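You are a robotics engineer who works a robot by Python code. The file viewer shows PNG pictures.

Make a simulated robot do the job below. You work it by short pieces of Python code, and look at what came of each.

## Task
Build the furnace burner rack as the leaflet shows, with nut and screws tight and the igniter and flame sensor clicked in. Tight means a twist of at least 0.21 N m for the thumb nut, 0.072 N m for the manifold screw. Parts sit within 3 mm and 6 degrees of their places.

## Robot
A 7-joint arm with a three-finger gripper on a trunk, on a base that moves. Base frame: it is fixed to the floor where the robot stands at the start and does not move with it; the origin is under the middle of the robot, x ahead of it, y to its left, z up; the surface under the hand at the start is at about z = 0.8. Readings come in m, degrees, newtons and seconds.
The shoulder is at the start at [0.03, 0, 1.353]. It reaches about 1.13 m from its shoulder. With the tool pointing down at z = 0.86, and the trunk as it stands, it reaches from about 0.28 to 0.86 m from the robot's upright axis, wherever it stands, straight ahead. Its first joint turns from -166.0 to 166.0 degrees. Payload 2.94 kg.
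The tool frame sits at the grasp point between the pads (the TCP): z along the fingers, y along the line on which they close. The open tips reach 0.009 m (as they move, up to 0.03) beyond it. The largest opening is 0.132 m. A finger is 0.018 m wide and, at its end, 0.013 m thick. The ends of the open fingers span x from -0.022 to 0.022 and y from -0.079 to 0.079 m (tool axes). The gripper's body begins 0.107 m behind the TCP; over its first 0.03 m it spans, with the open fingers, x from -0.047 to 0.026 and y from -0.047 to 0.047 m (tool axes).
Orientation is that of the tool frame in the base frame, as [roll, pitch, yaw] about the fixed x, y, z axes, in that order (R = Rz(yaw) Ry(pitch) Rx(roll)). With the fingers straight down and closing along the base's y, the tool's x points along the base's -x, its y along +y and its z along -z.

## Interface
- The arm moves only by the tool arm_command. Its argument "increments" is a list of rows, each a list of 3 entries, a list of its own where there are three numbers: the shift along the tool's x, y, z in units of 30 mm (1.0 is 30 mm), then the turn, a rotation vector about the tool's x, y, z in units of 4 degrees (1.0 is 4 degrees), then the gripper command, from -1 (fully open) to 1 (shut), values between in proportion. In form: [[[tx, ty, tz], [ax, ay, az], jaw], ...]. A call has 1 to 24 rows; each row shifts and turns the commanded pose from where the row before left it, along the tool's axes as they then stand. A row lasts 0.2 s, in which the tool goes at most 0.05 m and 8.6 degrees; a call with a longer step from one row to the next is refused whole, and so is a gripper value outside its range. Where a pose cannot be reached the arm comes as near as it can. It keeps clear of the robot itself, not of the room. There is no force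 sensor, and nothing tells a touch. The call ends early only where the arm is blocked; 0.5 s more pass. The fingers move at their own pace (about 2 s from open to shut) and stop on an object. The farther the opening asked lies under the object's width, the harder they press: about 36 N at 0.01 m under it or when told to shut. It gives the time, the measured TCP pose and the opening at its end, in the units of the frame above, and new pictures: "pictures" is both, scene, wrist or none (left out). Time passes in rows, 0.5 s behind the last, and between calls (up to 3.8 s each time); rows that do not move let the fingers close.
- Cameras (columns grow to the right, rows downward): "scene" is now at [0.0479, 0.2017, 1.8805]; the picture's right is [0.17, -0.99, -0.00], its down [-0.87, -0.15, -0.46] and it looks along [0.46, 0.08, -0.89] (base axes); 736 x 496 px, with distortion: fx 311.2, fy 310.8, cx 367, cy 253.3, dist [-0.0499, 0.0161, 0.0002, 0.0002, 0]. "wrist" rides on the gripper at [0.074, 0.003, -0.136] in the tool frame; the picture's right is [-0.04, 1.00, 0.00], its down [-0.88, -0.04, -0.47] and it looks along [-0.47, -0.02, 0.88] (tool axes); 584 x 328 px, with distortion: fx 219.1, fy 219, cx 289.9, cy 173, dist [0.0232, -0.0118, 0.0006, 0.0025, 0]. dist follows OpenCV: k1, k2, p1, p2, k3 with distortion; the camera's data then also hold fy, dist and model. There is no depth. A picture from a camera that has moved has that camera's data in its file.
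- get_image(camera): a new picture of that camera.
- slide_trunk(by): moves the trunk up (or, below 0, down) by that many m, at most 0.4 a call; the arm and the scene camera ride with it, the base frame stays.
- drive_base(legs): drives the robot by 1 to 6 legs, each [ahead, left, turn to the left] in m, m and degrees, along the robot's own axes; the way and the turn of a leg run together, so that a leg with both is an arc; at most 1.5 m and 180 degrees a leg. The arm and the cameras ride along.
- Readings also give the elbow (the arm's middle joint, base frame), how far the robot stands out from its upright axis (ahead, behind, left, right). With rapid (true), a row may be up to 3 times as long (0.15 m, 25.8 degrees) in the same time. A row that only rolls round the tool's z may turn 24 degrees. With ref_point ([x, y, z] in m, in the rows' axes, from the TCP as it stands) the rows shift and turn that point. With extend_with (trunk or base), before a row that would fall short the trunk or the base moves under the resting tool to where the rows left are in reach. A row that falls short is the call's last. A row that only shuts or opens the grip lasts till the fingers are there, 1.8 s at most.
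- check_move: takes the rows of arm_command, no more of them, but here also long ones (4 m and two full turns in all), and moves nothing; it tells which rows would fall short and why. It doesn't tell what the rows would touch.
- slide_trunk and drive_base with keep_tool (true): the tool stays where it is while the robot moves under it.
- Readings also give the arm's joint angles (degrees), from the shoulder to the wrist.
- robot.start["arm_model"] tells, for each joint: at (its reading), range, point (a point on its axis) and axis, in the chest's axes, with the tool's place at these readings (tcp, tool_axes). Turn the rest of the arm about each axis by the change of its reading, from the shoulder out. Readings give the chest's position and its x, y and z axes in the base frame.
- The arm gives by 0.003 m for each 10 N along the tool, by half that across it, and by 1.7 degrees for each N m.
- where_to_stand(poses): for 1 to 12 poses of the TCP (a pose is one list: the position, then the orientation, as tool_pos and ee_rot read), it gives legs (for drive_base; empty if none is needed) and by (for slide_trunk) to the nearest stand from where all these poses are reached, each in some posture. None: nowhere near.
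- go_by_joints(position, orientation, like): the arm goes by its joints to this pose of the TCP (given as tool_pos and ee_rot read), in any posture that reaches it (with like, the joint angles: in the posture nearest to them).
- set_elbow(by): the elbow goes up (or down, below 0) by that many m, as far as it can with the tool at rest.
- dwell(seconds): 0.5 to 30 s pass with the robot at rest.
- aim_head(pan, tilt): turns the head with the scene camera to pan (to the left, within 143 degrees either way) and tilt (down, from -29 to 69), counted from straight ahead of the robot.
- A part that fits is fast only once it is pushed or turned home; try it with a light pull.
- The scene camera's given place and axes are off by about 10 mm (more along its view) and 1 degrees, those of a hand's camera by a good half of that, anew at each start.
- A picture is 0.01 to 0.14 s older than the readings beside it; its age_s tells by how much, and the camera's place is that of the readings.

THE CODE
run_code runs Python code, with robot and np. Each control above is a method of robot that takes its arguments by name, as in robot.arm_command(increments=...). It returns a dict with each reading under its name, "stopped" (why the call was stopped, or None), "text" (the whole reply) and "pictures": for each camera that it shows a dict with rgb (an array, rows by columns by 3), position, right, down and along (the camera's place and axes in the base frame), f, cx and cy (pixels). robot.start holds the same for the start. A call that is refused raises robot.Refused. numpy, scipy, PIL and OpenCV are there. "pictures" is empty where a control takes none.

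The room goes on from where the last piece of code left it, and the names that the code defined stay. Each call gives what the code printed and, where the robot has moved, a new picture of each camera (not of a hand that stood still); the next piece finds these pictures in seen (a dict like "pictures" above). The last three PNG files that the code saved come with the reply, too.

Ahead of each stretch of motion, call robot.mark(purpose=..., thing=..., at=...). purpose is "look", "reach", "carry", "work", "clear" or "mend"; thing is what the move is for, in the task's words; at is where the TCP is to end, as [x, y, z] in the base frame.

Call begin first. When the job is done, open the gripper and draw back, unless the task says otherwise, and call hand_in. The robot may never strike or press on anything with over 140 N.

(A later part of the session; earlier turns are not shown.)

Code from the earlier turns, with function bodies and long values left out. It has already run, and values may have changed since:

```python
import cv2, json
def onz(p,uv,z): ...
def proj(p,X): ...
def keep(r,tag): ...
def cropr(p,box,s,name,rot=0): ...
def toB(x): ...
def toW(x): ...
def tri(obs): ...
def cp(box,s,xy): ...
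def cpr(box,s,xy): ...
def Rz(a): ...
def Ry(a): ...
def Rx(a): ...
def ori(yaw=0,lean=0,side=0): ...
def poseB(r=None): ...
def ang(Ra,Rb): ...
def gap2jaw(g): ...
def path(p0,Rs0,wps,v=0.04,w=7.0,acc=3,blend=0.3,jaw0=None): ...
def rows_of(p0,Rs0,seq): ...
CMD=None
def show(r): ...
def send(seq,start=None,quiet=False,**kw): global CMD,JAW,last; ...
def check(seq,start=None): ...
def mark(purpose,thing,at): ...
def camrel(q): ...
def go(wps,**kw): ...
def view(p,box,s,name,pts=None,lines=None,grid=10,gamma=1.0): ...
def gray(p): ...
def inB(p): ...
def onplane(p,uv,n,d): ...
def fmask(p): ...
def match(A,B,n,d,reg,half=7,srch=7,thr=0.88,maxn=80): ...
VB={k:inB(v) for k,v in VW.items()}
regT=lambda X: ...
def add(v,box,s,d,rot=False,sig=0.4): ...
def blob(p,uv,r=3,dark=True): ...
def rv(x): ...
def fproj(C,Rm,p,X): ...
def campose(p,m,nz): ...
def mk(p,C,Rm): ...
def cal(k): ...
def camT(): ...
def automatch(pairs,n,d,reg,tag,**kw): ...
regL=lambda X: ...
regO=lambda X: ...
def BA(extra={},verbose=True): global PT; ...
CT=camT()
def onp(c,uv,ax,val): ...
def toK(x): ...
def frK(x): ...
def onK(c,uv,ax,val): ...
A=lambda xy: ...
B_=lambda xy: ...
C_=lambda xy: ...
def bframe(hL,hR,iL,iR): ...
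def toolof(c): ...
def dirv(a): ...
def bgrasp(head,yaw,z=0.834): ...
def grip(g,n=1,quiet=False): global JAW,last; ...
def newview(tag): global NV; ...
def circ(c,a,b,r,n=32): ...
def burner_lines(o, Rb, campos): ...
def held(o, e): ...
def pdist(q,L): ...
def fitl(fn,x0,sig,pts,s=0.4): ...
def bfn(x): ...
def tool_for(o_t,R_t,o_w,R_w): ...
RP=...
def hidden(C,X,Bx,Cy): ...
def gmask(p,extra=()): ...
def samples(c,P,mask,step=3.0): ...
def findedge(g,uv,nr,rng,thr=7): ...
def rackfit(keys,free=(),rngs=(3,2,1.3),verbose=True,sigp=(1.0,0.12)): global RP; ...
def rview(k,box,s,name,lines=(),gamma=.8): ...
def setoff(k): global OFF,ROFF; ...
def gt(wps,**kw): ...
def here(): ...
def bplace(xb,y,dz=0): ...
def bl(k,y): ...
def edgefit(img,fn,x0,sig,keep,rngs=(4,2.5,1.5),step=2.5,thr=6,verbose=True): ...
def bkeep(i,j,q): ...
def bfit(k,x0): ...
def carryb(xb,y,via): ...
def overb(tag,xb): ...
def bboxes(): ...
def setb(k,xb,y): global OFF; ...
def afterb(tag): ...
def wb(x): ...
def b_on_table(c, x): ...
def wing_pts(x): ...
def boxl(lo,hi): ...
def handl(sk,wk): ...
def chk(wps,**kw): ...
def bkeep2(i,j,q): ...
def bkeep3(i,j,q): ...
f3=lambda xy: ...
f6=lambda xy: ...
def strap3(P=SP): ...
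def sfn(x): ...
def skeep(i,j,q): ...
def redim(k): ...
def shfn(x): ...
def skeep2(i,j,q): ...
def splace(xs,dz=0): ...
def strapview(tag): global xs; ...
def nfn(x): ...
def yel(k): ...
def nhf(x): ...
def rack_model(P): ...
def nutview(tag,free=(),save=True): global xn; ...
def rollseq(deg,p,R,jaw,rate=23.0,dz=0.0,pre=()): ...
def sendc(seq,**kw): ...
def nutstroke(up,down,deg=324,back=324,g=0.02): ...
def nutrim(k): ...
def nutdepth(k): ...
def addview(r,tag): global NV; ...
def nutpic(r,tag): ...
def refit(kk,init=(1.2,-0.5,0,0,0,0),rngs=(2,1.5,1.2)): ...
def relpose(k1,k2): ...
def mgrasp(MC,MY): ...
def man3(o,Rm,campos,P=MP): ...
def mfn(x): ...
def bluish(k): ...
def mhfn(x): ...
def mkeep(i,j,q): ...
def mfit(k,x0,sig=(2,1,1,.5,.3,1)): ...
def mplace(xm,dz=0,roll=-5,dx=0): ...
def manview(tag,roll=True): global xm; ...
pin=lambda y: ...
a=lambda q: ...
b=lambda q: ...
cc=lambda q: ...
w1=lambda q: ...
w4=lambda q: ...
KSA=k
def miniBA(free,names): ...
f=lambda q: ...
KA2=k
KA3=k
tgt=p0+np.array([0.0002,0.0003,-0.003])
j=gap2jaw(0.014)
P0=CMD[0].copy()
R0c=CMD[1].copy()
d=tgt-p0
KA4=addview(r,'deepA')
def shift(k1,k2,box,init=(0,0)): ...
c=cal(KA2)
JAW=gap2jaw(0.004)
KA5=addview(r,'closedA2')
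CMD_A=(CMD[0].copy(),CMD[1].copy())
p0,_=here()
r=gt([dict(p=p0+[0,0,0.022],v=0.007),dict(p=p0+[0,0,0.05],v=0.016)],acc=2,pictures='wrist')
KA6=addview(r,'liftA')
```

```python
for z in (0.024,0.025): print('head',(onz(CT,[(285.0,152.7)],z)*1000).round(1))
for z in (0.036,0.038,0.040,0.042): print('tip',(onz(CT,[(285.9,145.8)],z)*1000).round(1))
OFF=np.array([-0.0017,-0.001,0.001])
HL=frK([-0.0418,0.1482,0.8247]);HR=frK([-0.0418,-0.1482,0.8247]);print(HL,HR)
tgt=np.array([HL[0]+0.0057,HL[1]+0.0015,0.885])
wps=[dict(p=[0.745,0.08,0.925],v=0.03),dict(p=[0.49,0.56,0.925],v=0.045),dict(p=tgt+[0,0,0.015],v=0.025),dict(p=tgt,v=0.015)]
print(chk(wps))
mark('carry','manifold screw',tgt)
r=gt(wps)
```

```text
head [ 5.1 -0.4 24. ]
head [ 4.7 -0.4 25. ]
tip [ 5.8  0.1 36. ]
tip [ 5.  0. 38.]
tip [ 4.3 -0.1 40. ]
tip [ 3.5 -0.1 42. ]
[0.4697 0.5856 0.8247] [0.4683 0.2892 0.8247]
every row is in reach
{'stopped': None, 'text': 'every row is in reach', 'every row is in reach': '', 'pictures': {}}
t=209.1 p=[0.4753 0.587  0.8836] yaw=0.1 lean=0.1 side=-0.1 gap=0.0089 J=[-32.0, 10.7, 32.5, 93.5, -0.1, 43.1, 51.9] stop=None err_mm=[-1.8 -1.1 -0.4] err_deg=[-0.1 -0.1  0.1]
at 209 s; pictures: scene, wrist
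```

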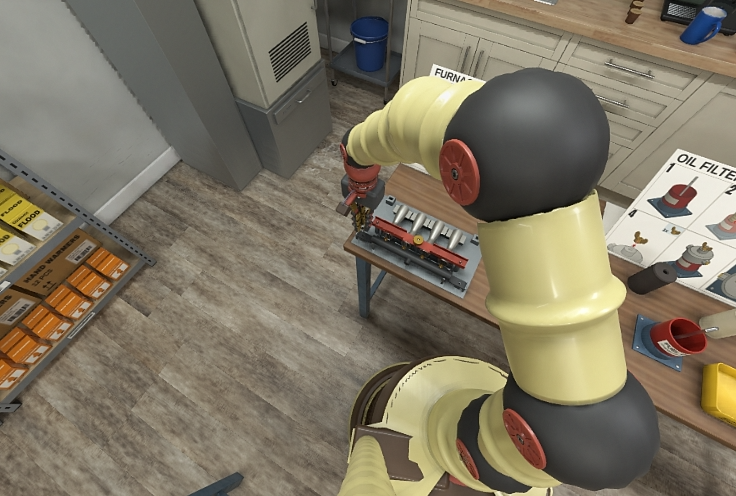

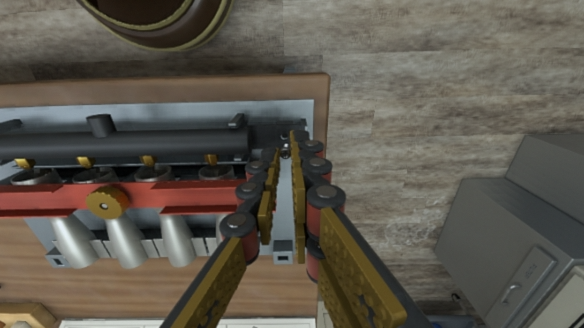

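```python
k=newview('hoverHL');KHL=k
c=cal(k)
print(proj(c,HL))
im=view(c,(240,105,330,175),11,'w_zoom.png',grid=10,gamma=0.5,pts=[proj(c,HL)])
view(c,(255,230,310,280),14,'w_zoom2.png',grid=10,gamma=0.7,pts=[proj(c,frK([0.1142,0.140,0.8225]))])
print(VB[KSA].get('mask'))
for kk in list(VB)[-14:]: print(kk,VB[kk].get('tag'),VB[kk].get('mask'))
print(RP)
```

```text
W62 cam-derived tool - cmd [-1.1 -0.2 -0.1] [-0.11  0.06  0.16]
[283.8538 135.6271]
None
W54 mandown [[(256, 0), (303, 0), (305, 320), (280, 320), (262, 290), (245, 100)]]
S54 mandown None
W55 manrel [[(256, 0), (303, 0), (305, 320), (280, 320), (262, 290), (245, 100)]]
S55 manrel None
W56 scrAhover None
S56 scrAhover None
W57 atA None
W58 closedA None
S58 closedA None
W59 deepA None
W60 closedA2 None
W61 liftA None
W62 hoverHL None
S62 hoverHL None
{'px0': np.float64(-0.06832986483179446), 'px1': np.float64(0.1307494133300625), 'py': np.float64(0.1745834315260777), 'fw0': np.float64(-0.018453171919926188), 'wy': np.float64(0.11201344059015571), 'fwz': np.float64(0.825), 'ns0': np.float64(-0.0012521213462970695), 'th': np.float64(0.0029304925237357005), 'nf': np.float64(0.8174861262319593), 'nt': np.float64(0.8311294050215792), 'fs0': np.float64(0.08074400678439693), 'ff': np.float64(0.8173423132867337), 'pitch': np.float64(0.0560059507821443), 'nw': np.float64(0.01578586004805574), 'bw0': np.float64(0.09720936042328067), 'bwz': np.float64(0.8214072144432695), 'pr': np.float64(0.006695364992501225), 'py2': np.float64(0.12497591786936804), 'pz': np.float64(0.8479706693957403), 'bx': np.float64(-0.041784234794982396), 'by': np.float64(0.14822397359439546), 'bh': np.float64(0.007863347621668315), 'bz': np.float64(0.8217380958243489), 'sx': np.float64(0.114150405759842), 'sy': np.float64(0.13996584459219114), 'sh':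 np.float64(0.011068376824812935), 'sz': np.float64(0.8221858437718463), 'hr': np.float64(0.0027408733940808157), 'gy0': np.float64(0.10419365018668544), 'gy1': np.float64(0.11002038526387863), 'gi': np.float64(0.011496840771520224), 'go': np.float64(0.016286185185213117), 'ey': np.float64(0.1628371281032593), 'stx': np.float64(0.0002510456979524577), 'sty': -0.0005, 'stz': np.float64(0.8473805040205287), 'shw': np.float64(0.013167729816052076), 'shl': np.float64(0.14042646882008658)}
at 209 s; pictures: w_zoom.png, w_zoom2.png
```

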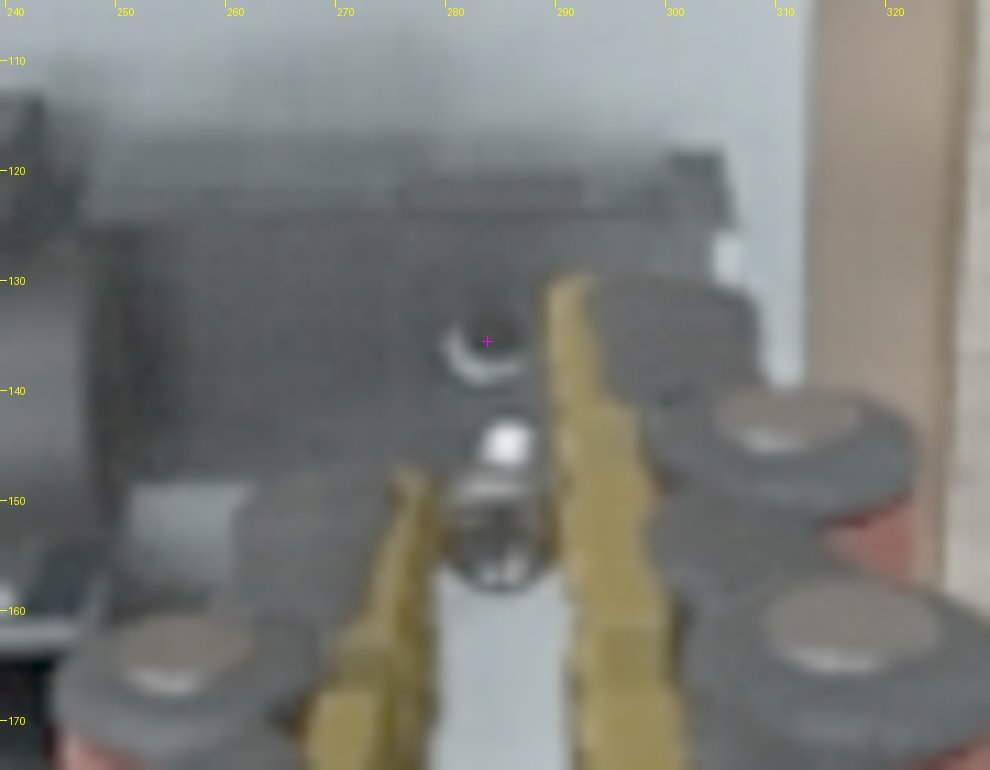

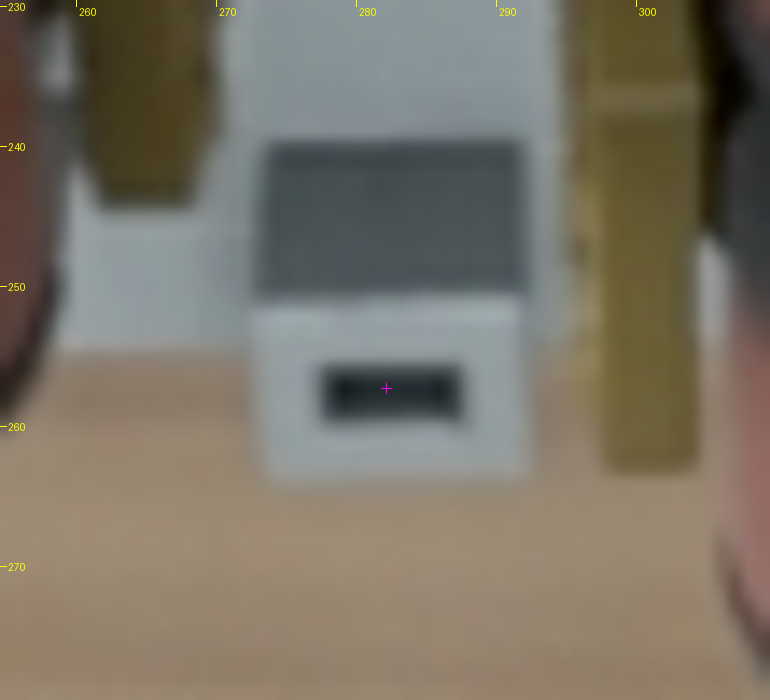

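```python
def edge_rows(k,cols,row0,slope=0,rng=3):
    g=gray(VB[k]);uv=np.array([(cc,row0+slope*(cc-cols[0])) for cc in cols],float);q,ok,st=findedge(g,uv,np.tile([0,1.],(len(uv),1)),rng);return q[ok]
for kk,n0,f0,fc in((KA5,118,179,range(280,290)),(KA6,103.5,156.5,range(335,365,2))):
    c=cal(kk)
    n=edge_rows(kk,range(270,380,3),n0,-0.037);f=edge_rows(kk,list(fc),f0 if kk==KA5 else 153,-0.04 if kk==KA6 else 0,4)
    N=onz(c,n,.8207);F=onz(c,f,.8207);a=np.polyfit(N[:,1],N[:,0],1)
    print(kk,toolof(c)[0],'near',np.polyval(a,0.036).round(5),a[0].round(4),'far',(F[:,0]-a[0]*(F[:,1]-0.036)).mean().round(5),F[:,0].std().round(5),n[[0,-1]],f[[0,-1]])
c=cal(KA6);h=blob(c,(286.8,131),4);print('hole',h,onz(c,[h],.8207),onz(c,[(286.9,131.1)],.8207))
view(VB[KA6],(250,90,380,170),7,'w_zoom.png',grid=10,gamma=0.8)
view(VB[KA5],(245,105,375,190),7,'w_zoom2.png',grid=10,gamma=0.8)
VB[KHL]['mask']=[[(0,112),(250,108),(310,112),(310,150),(250,185),(0,192)]];VB[KHL]['xbox']=bboxes()
refit(KHL,init=(0,0,0,0,0,0),rngs=(2.5,1.5,1.2));rview(KHL,(0,80,340,290),3.4,'r.png')
```

```text
W60 [0.7745 0.034  0.8482] near 0.74463 -0.0211 far 0.79404 0.00031 [[270.     118.7781]
 [378.     112.7136]] [[280.     179.5518]
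 [289.     178.6215]]
W61 [0.7752 0.035  0.8968] near 0.74569 -0.0276 far 0.79466 0.00034 [[270.     105.2619]
 [378.      98.5525]] [[335.     152.1143]
 [363.     150.4097]]
hole [287.1962 131.4907] [0.7708 0.0356 0.8207] [0.7704 0.0354 0.8207]
W62 120 med 0.15 nz [ 0.01 -0.42 -0.32 -0.03  0.01 -0.03] ('tool-cmd', array([-1.1, -0.8, -0.4]), array([-0.14,  0.08,  0.13]))
at 209 s; pictures: w_zoom.png, w_zoom2.png, r.png
```

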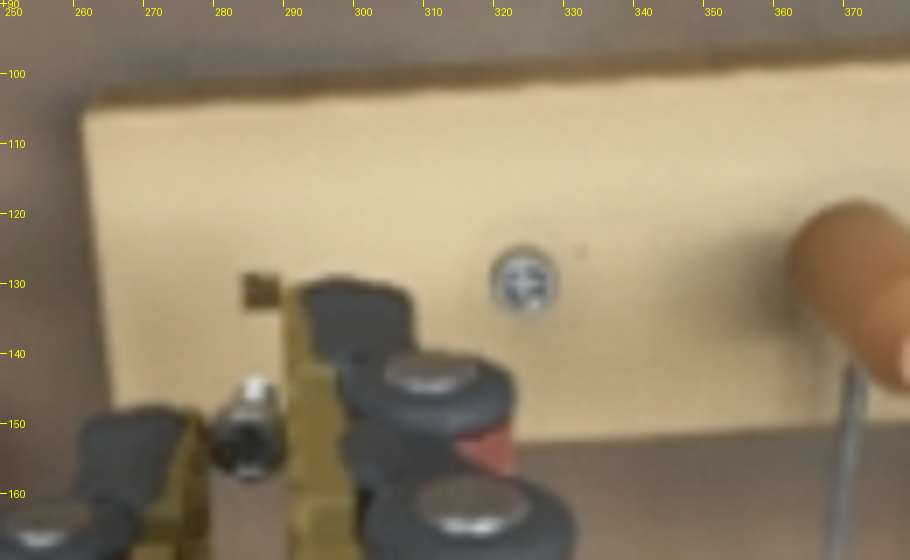

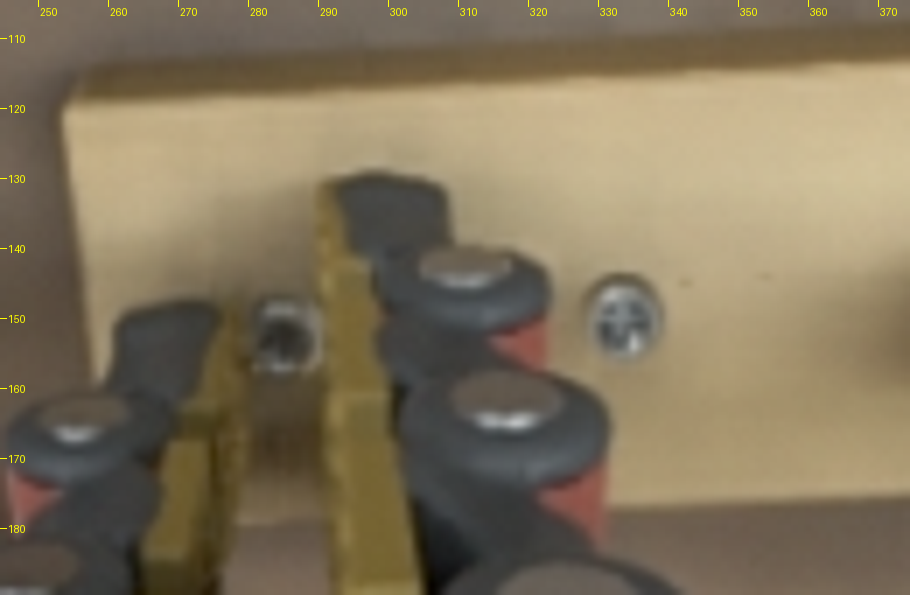

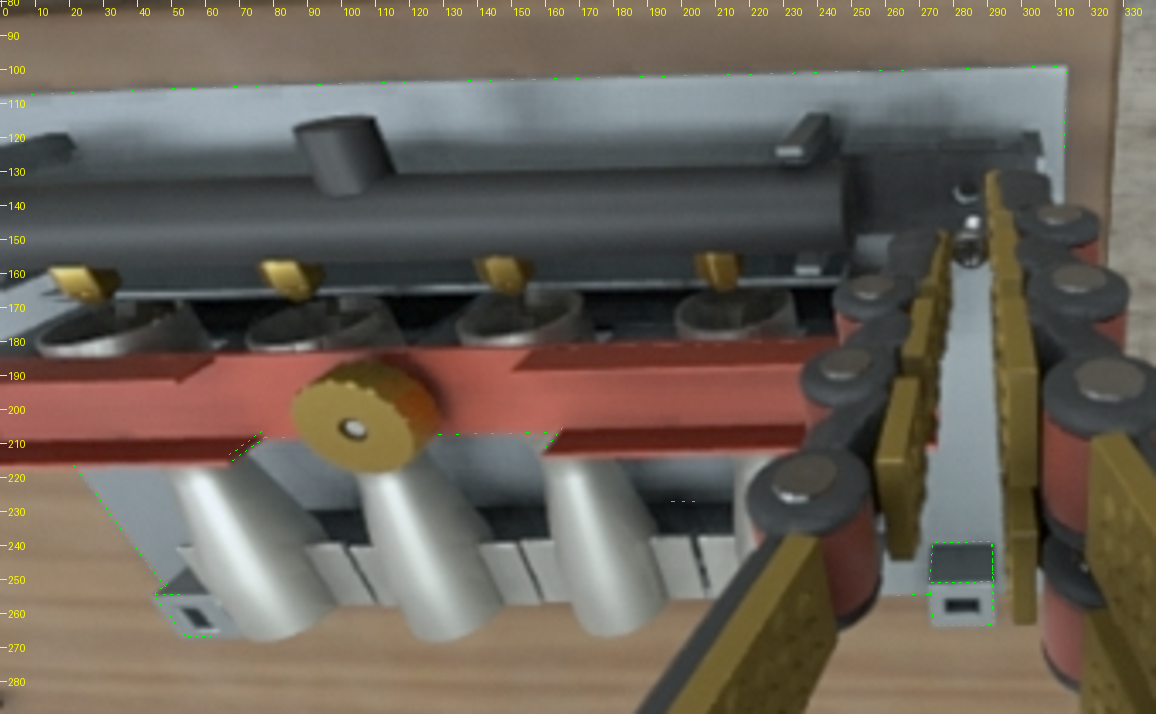

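```python
c=cal(KHL);hb=onz(c,[(284.4,134.4)],.8217);ht=onz(c,[(283.7,135.2)],.8217);print(toK(hb),toK(ht))
setoff(KHL);ROFF=np.eye(3)
pT,RT=toolof(c)
TIP=np.array([0.005,0.0,0.038])
AIM=hb*.65+ht*.35
tgt=np.array([AIM[0],AIM[1],0.8247+0.003])-RT@TIP
print(pT,tgt)
mark('carry','manifold screw',tgt-[0,0,0.009])
r=gt([dict(p=tgt,v=0.008)],acc=2,pictures='wrist')
k=addview(r,'nearHL');KHL2=k
VB[k]['mask']=[[(0,118),(250,113),(315,117),(315,160),(250,195),(0,205)]];VB[k]['xbox']=bboxes()
refit(k,init=(0,0,0,0,0,0),rngs=(2.5,1.5,1.2));c=cal(k);pT,RT=toolof(c);print('tip-aim',((pT+RT@TIP-AIM)*1000).round(2))
view(c,(260,120,315,170),18,'w_zoom.png',grid=10,gamma=0.5,lines=[proj(c,circ(hb,[1,0,0],[0,1,0],.00274)),proj(c,circ(ht+[0,0,.003],[1,0,0],[0,1,0],.0034))])
view(c,(260,120,315,170),18,'w_zoom2.png',grid=10,gamma=0.5)
```

```text
[-0.042   0.1481  0.8217] [-0.0413  0.1474  0.8217]
[0.476  0.5873 0.8836] [0.4748 0.5853 0.8657]
t=210.3 p=[0.4749 0.5844 0.8671] yaw=0.1 lean=0.1 side=-0.2 gap=0.0089 J=[-31.9, 11.4, 33.6, 93.9, -0.1, 41.0, 51.8] stop=None err_mm=[-0.9 -1.7  1. ] err_deg=[-0.2 -0.1  0.1]
W63 119 med 0.15 nz [ 1.02  0.85 -1.88  0.01  0.02 -0.09] ('tool-cmd', array([-1.1, -1.9, -0.7]), array([-0.2 ,  0.07,  0.09]))
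tip-aim [ 0.03 -1.2   5.75]
at 210 s; pictures: scene, wrist, w_zoom.png, w_zoom2.png
```

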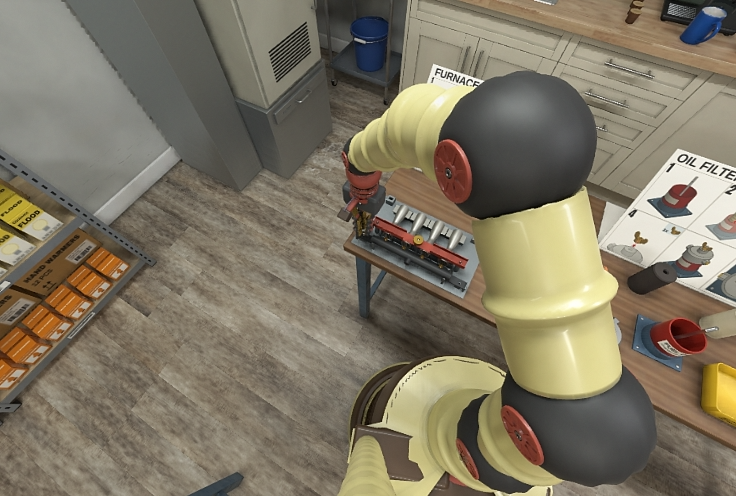

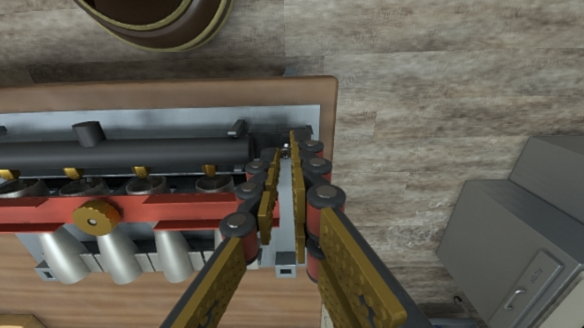

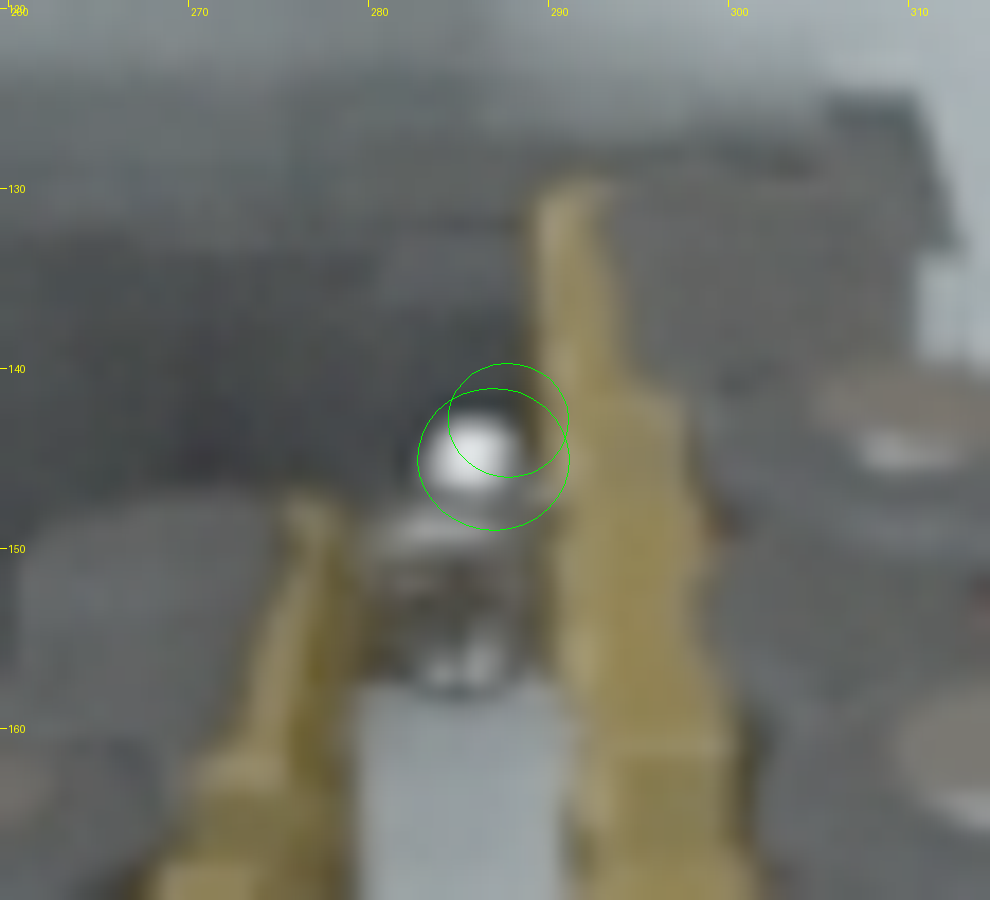

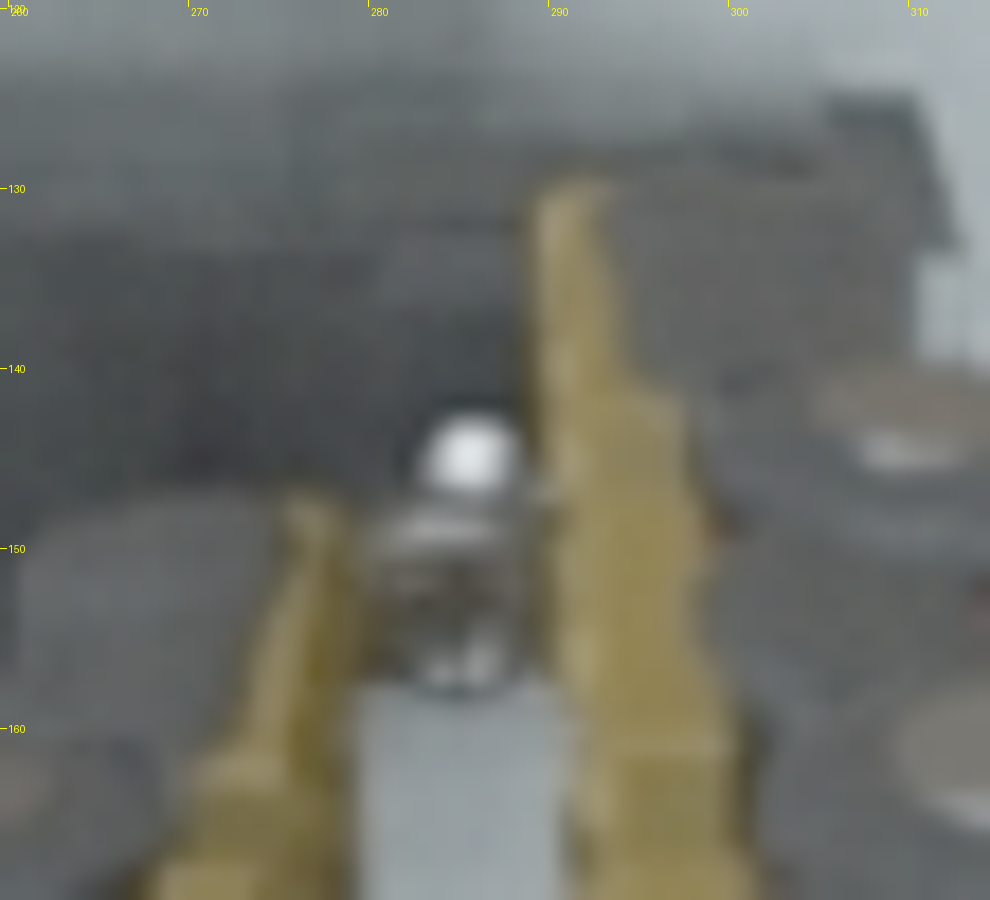

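```python
def rel(d,n=2,jaw=None,pictures='wrist',R=None):
    P0=CMD[0].copy();Rr=CMD[1].copy();d=np.array(d,float)/1000;j=JAW if jaw is None else jaw
    return sendc([(P0+d*(i+1)/n,Rr,j) for i in range(n)],pictures=pictures)
r=rel((0,1.2,-1.7),1)
def chkL(r,tag):
    k=addview(r,tag);VB[k]['mask']=[[(0,118),(250,113),(315,117),(315,165),(250,200),(0,210)]];VB[k]['xbox']=bboxes()
    refit(k,init=(0,0,0,0,0,0),rngs=(3,2,1.5,1.2));c=cal(k);pT,RT=toolof(c);print('tip-aim',((pT+RT@TIP-AIM)*1000).round(2),'tcp z',pT[2].round(4))
    view(c,(260,120,315,170),14,'w_zoom.png',grid=10,gamma=0.5,lines=[proj(c,circ(ht+[0,0,.003],[1,0,0],[0,1,0],.0034))]);return k
k=chkL(r,'mouthL')
```

```text
t=210.9 p=[0.474  0.5851 0.8644] yaw=0.1 lean=0.1 side=-0.2 gap=0.0089 J=[-32.0, 11.7, 33.6, 93.7, -0.2, 40.8, 51.9] stop=None err_mm=[-1.9 -2.3  0. ] err_deg=[-0.2 -0.1  0.1]
W64 122 med 0.16 nz [ 1.3   0.09 -1.19 -0.01 -0.01  0.05] ('tool-cmd', array([-1.3, -2.1, -0.9]), array([-0.22,  0.13,  0.08]))
tip-aim [-0.28 -0.24  3.76] tcp z 0.8634
at 211 s; pictures: scene, wrist, w_zoom.png
```

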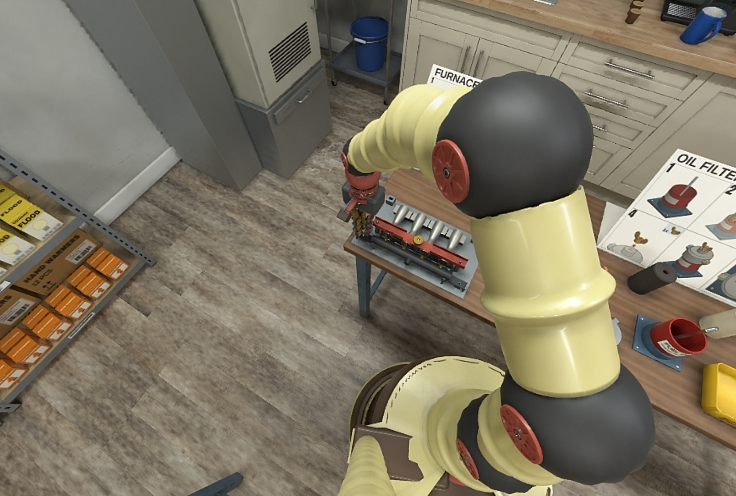

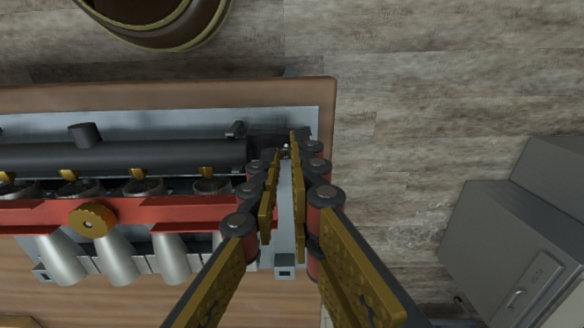

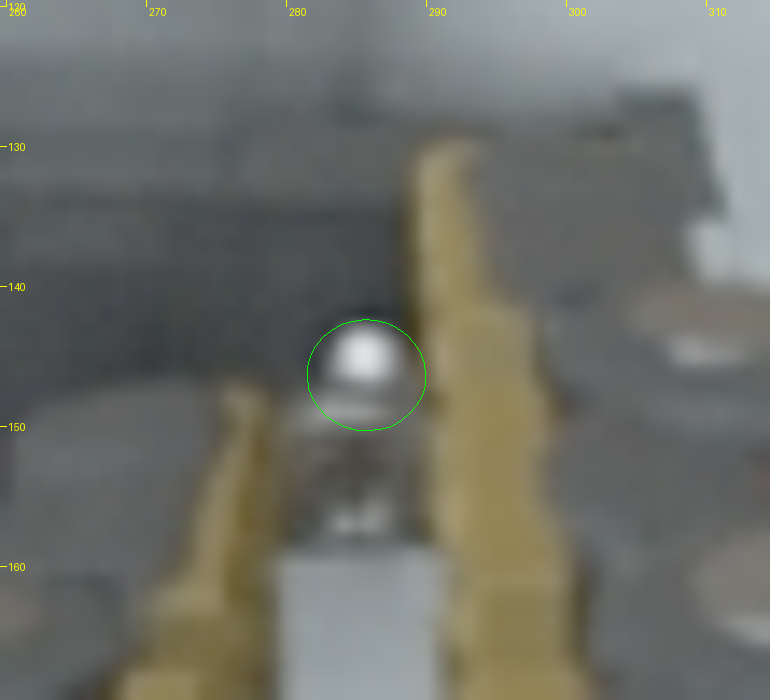

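```python
P0=CMD[0].copy();Rr=CMD[1].copy()
r=sendc([(P0+np.array(d)/1000,Rr,JAW) for d in[(0.25,0.35,-1),(0.25,0.4,-3.5),(0.25,0.4,-6.3)]],pictures='wrist')
k=chkL(r,'inL')
```

```text
t=211.8 p=[0.4748 0.5867 0.8586] yaw=0.1 lean=0.1 side=-0.2 gap=0.0089 J=[-32.1, 12.3, 33.9, 93.4, -0.2, 40.2, 52.0] stop=None err_mm=[-1.3 -1.   0.5] err_deg=[-0.2 -0.1  0.1]
W65 128 med 0.16 nz [ 0.51 -0.33 -0.97 -0.01  0.04 -0.04] ('tool-cmd', array([-1.4, -1.7, -1.8]), array([-0.26,  0.08,  0.08]))
tip-aim [-0.04  0.63 -3.35] tcp z 0.8563
at 212 s; pictures: scene, wrist, w_zoom.png
```

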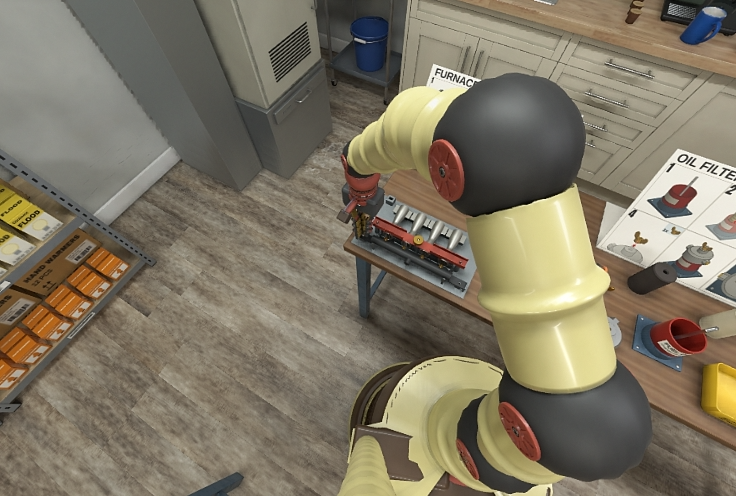

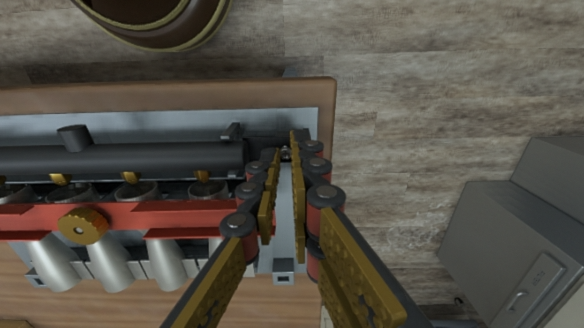

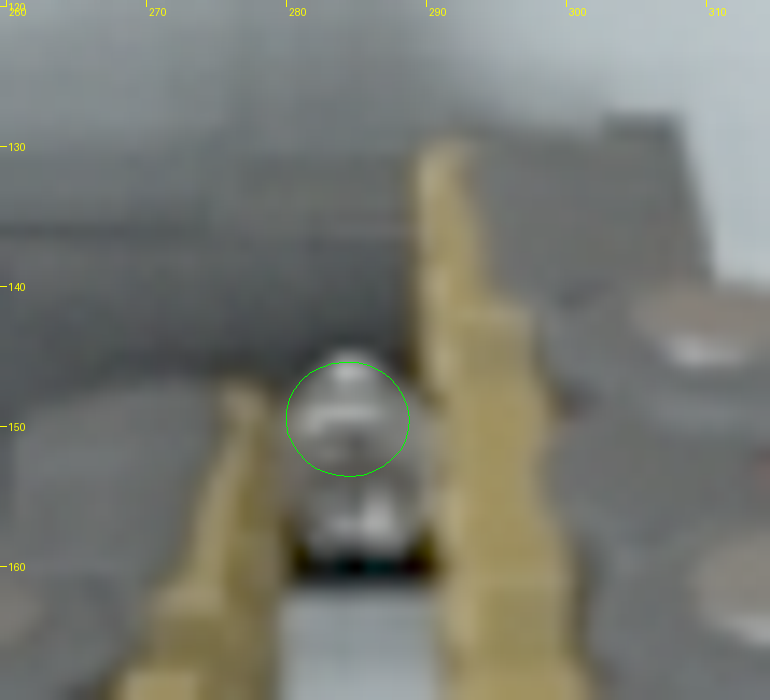

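```python
KINL=k
p0,_=here()
mark('clear','manifold screw',p0+[0,0,0.03])
P0=CMD[0].copy();Rr=CMD[1].copy();j=gap2jaw(0.015)
r=sendc([(P0,Rr,j),(P0+[0,0,.004],Rr,j),(P0+[0,0,.016],Rr,j),(P0+[0,0,.028],Rr,j)],pictures='wrist')
k=addview(r,'relL');KRELL=k;VB[k]['mask']=[[(0,112),(250,108),(310,112),(310,150),(250,185),(0,192)]];VB[k]['xbox']=bboxes()
refit(k,init=(0,0,0,0,0,0),rngs=(3,2,1.5,1.2));c=cal(k)
view(c,(260,115,315,165),16,'w_zoom.png',grid=10,gamma=0.6,pts=[proj(c,[hb[0],hb[1],z]) for z in(0.8247,0.830,0.835)])
```

```text
t=213.4 p=[0.4736 0.5856 0.8853] yaw=0.1 lean=0.1 side=-0.2 gap=0.0147 J=[-32.0, 10.4, 32.5, 93.9, -0.2, 43.2, 51.9] stop=None err_mm=[-2.5 -2.1 -0.8] err_deg=[-0.2 -0.1  0.1]
W66 151 med 0.22 nz [ 1.37 -0.17 -0.81 -0.04 -0.04 -0.  ] ('tool-cmd', array([-1.5, -2.3, -1.4]), array([-0.3 ,  0.01,  0.09]))
at 213 s; pictures: scene, wrist, w_zoom.png
```

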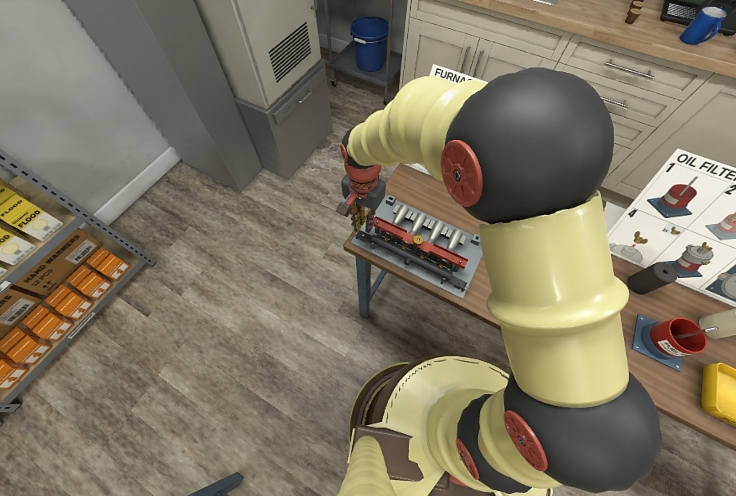

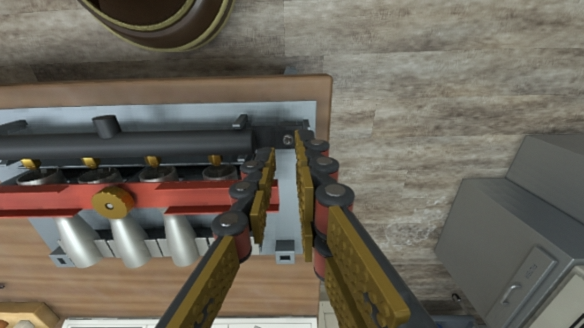

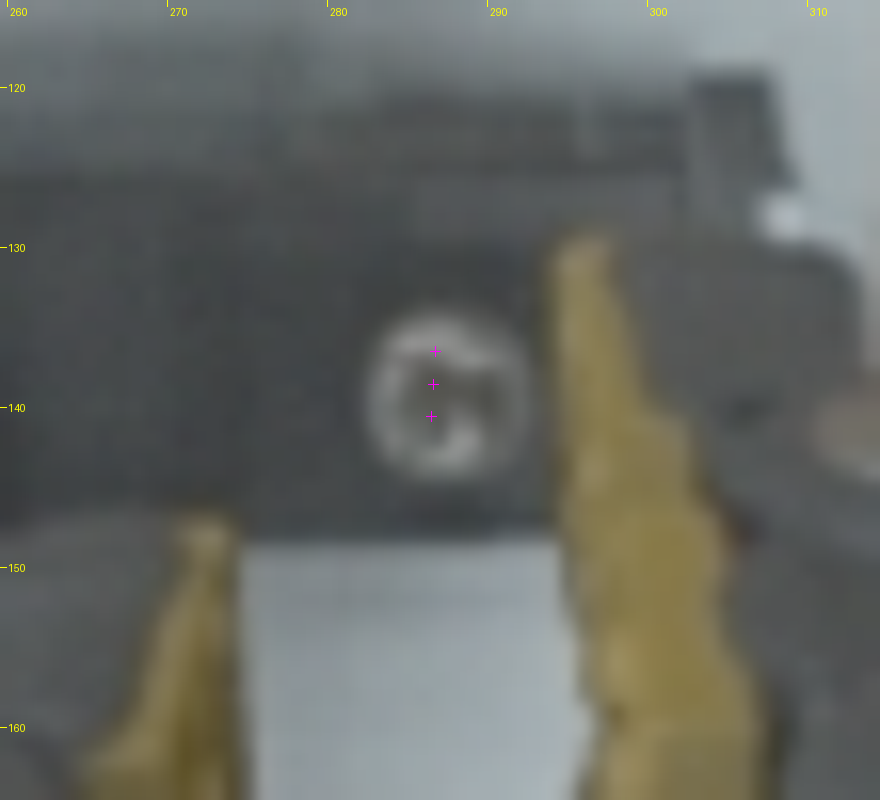

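```python
c=cal(KA5);hB=onz(c,[(333.5,149.8)],.8235);hA=onz(c,[(285.0,152.7)],.8235);print(hA,hB,hB-hA)
dAB=(hB-hA)*[1,1,0]
CB=CMD_A[0]+dAB+[0.0012,0,0]
mark('reach','manifold screw',CB+[-0.002,-0.001,0.002])
wps=[dict(p=CMD[0]+[0.004,-0.008,0.022],v=0.025),dict(p=CB+[-0.02,0.02,0.062],v=0.045),dict(p=CB+[0,0,0.045],v=0.03),dict(p=CB+[0,0,0.012],R=ori(0),v=0.02)]
r=go(wps,pictures='wrist')
k=addview(r,'hoverB');KB1=k
view(VB[k],(250,110,350,190),10,'w_zoom.png',grid=10,gamma=0.7)
```

```text
[0.7697 0.0336 0.8235] [0.7685 0.0694 0.8235] [-0.0012  0.0358  0.    ]
t=218.2 p=[0.7771 0.0691 0.8603] yaw=0.1 lean=-0.0 side=-0.2 gap=0.0147 J=[28.0, 25.4, 28.3, 78.0, -0.2, 48.1, -8.1] stop=None err_mm=[-1.1 -3.4  1.8] err_deg=[-0.2 -0.   0.1]
at 218 s; pictures: scene, wrist, w_zoom.png
```

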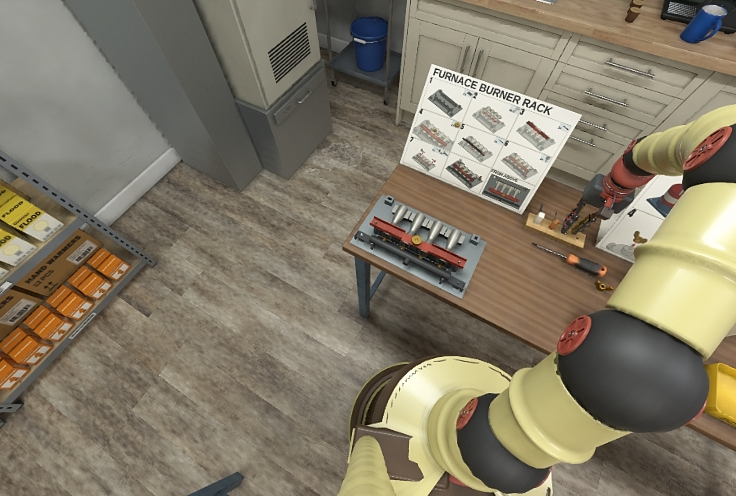

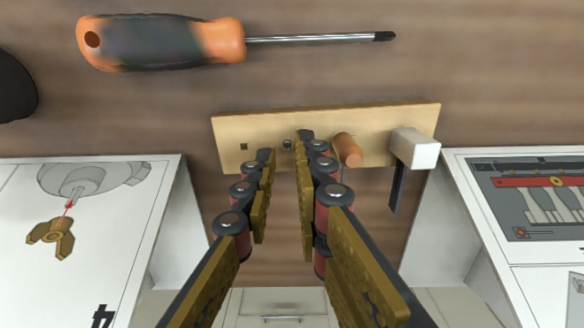

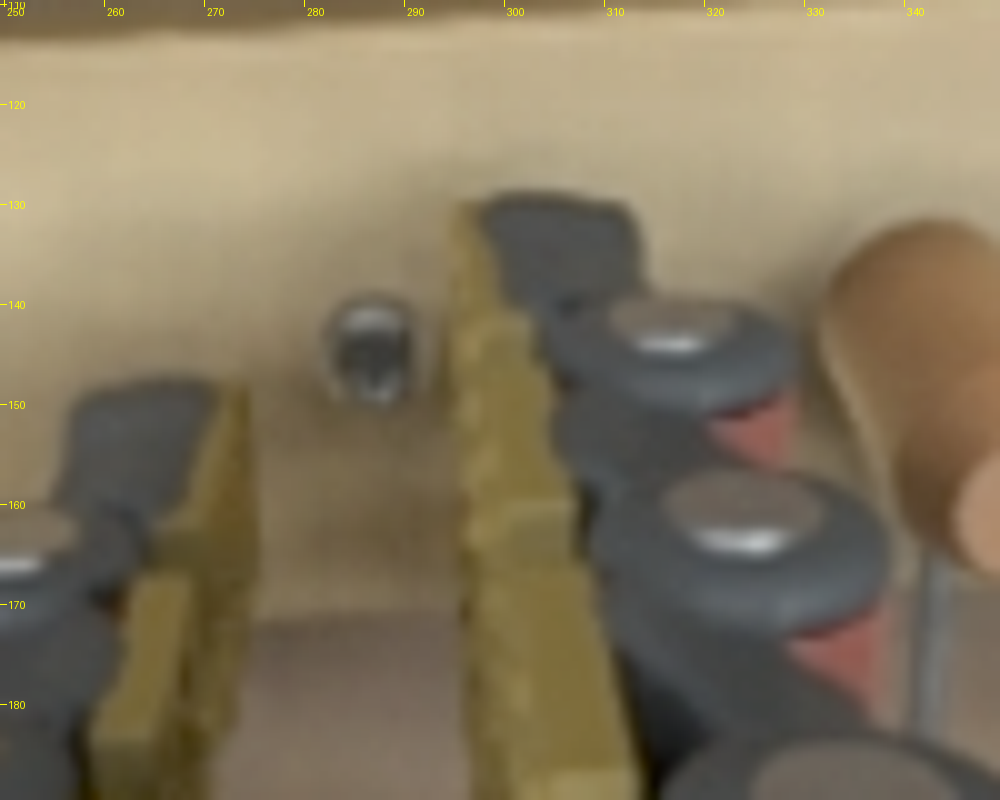

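```python
q=onz(CT,[(287.0,144.6)],0.035)*1000;print(q)
d=np.array([6.0-q[0],q[1]+0.3,-12.2]);print(d)
P0=CMD[0].copy();Rr=CMD[1].copy()
r=sendc([(P0+d*np.array(f)/1000,Rr,JAW) for f in[(1,1,.3),(1,1,.75),(1,1,1)]],pictures='wrist')
k=addview(r,'atB');KB2=k
view(VB[k],(250,120,320,190),14,'w_zoom.png',grid=10,gamma=0.6)
for kk in (KA4,KB2):
    print(edge_rows(kk,range(280,290,3),117.5,0,4)[:,1].round(2),edge_rows(kk,range(280,290,3),178.5,0,4)[:,1].round(2))
```

```text
[ 7.1899  1.0136 35.    ]
[ -1.1899   1.3136 -12.2   ]
t=219.1 p=[0.776  0.0701 0.8478] yaw=0.1 lean=-0.0 side=-0.2 gap=0.0147 J=[27.9, 25.9, 28.8, 78.1, -0.2, 47.0, -8.0] stop=None err_mm=[-1.  -3.8  1.5] err_deg=[-0.2 -0.   0.1]
[118.39 118.33 118.19 117.57] [179.47 179.49 178.7 ]
[118.07 117.43 117.44 117.49] [178.7  178.77 178.58 178.65]
at 219 s; pictures: scene, wrist, w_zoom.png
```

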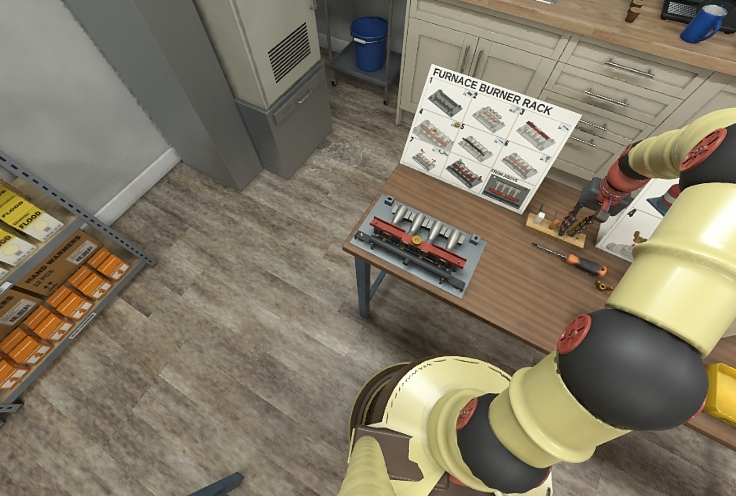

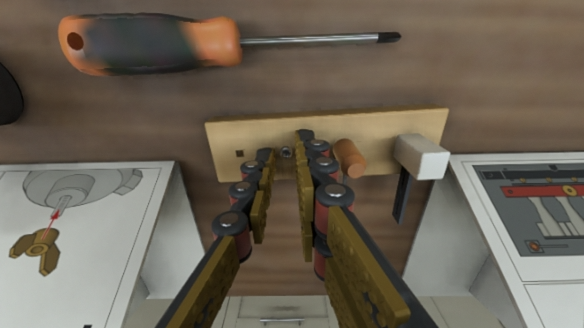

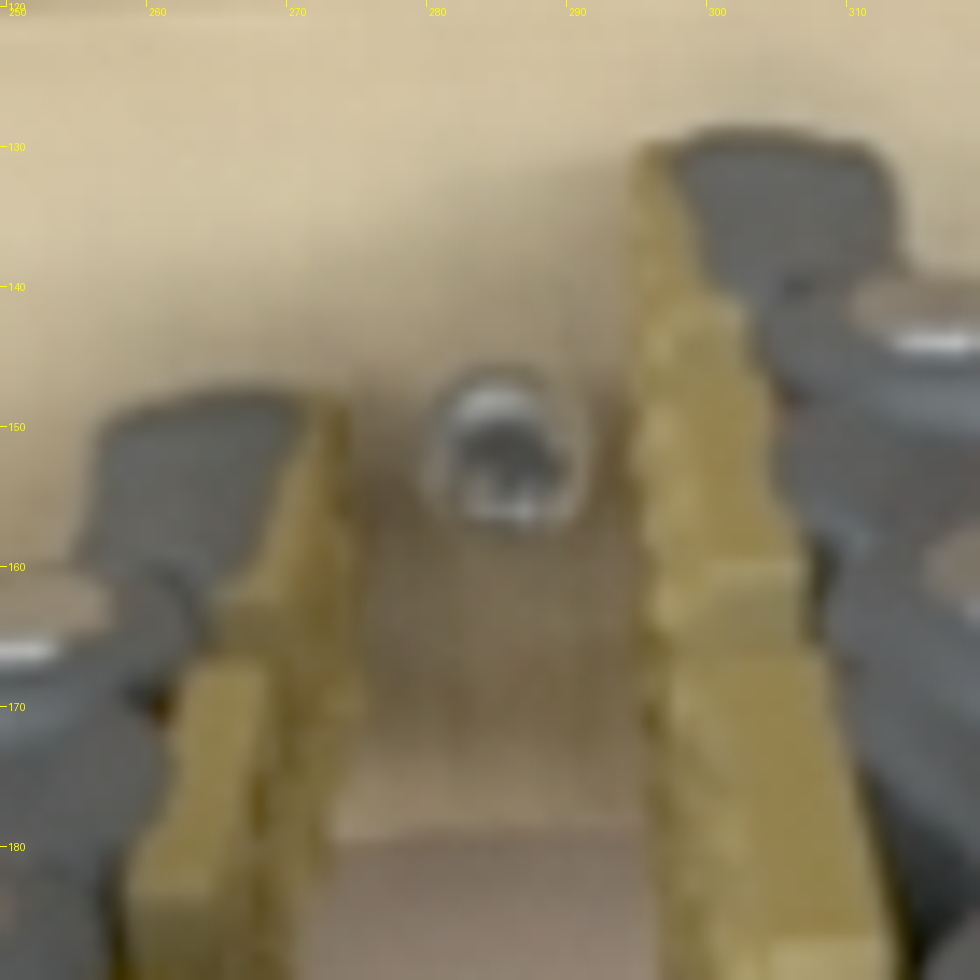

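```python
mark('work','manifold screw',here()[0])
JAW=gap2jaw(0.004)
r=robot.arm_command(increments=[[[0,0,0],[0,0,0],JAW]]*2,pictures='wrist');last=r;show(r)
KB3=addview(r,'closedB')
if 0.0082<r['finger_gap']<0.0098:
    mark('carry','manifold screw',HR+[0.005,0.002,0.06])
    P0=CMD[0].copy()
    r=go([dict(p=P0+[0,0,0.020],v=0.007),dict(p=P0+[0,0,0.045],v=0.016)],acc=2,pictures='wrist')
    KB4=addview(r,'liftB')
    view(VB[KB4],(250,115,320,185),14,'w_zoom.png',grid=10,gamma=0.6)
```

```text
t=220.3 p=[0.7744 0.0716 0.8465] yaw=0.1 lean=-0.0 side=-0.1 gap=0.0087 J=[27.9, 25.9, 28.9, 78.1, -0.1, 47.0, -8.0] stop=None err_mm=[-2.6 -2.3  0.2] err_deg=[-0.1 -0.   0.1]
t=222.0 p=[0.7762 0.0719 0.8917] yaw=0.1 lean=-0.0 side=-0.1 gap=0.0087 J=[27.8, 23.4, 27.0, 78.3, -0.1, 51.2, -8.0] stop=None err_mm=[-0.8 -1.9  0.4] err_deg=[-0.1 -0.   0.1]
at 222 s; pictures: scene, wrist, w_zoom.png
```

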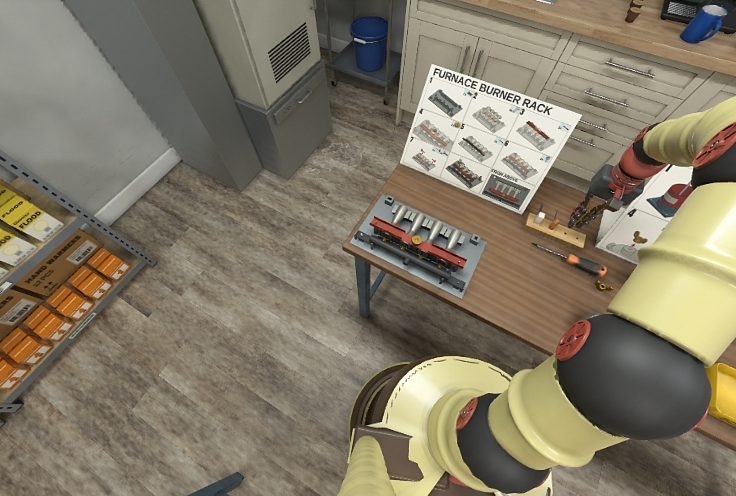

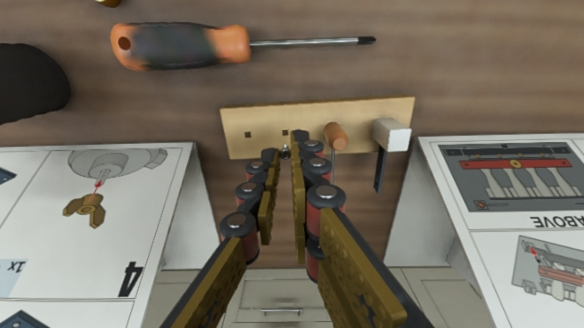

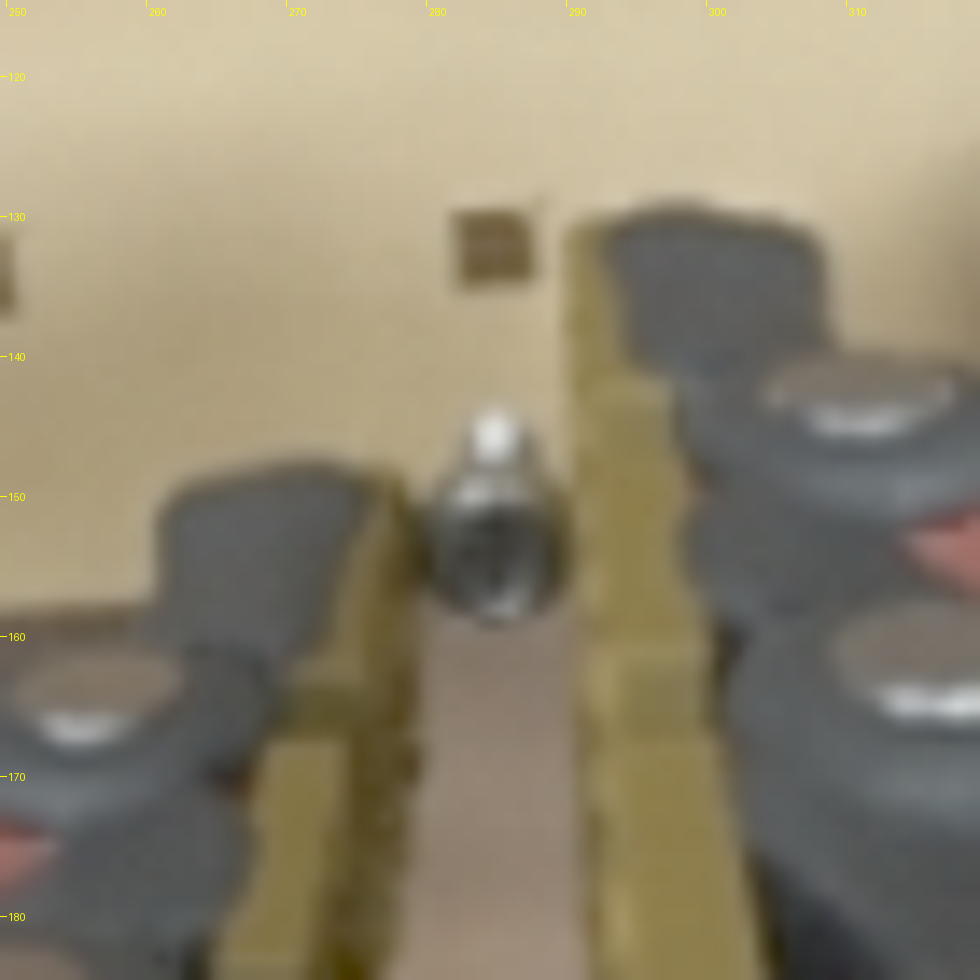

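```python
TIP=onz(CT,[(284.8,146.2)],0.038);print(TIP)
OFF=np.array([-0.0017,-0.001,0.0]);ROFF=np.eye(3)
R25=ori(25)
tgt=HR+[0,0,0.021]-R25@TIP
wps=[dict(p=[0.74,0.08,0.912],R=ori(2),v=0.025),dict(p=tgt+[0.015,-0.012,0.028],R=R25,v=0.045),dict(p=tgt+[0,0,0.012],v=0.02),dict(p=tgt,v=0.012)]
print(chk(wps)['text'])
mark('carry','manifold screw',tgt)
r=gt(wps,pictures='wrist')
k=addview(r,'hoverHR');KHR=k;c=cal(k)
view(c,(0,0,584,328),2,'w_full.png',grid=50)
view(c,(250,110,320,170),14,'w_zoom.png',grid=10,gamma=0.5,pts=[proj(c,HR)])
```

```text
[ 0.0047 -0.0009  0.038 ]
every row is in reach
every row is in reach
t=225.8 p=[0.4719 0.2909 0.8844] yaw=24.8 lean=-0.2 side=-0.0 gap=0.0087 J=[-1.5, -12.1, 38.6, 119.8, 0.1, 33.6, -3.5] stop=None err_mm=[-2.  -2.1  0.7] err_deg=[-0.08  0.18 -0.2 ]
at 226 s; pictures: scene, wrist, w_full.png, w_zoom.png
```

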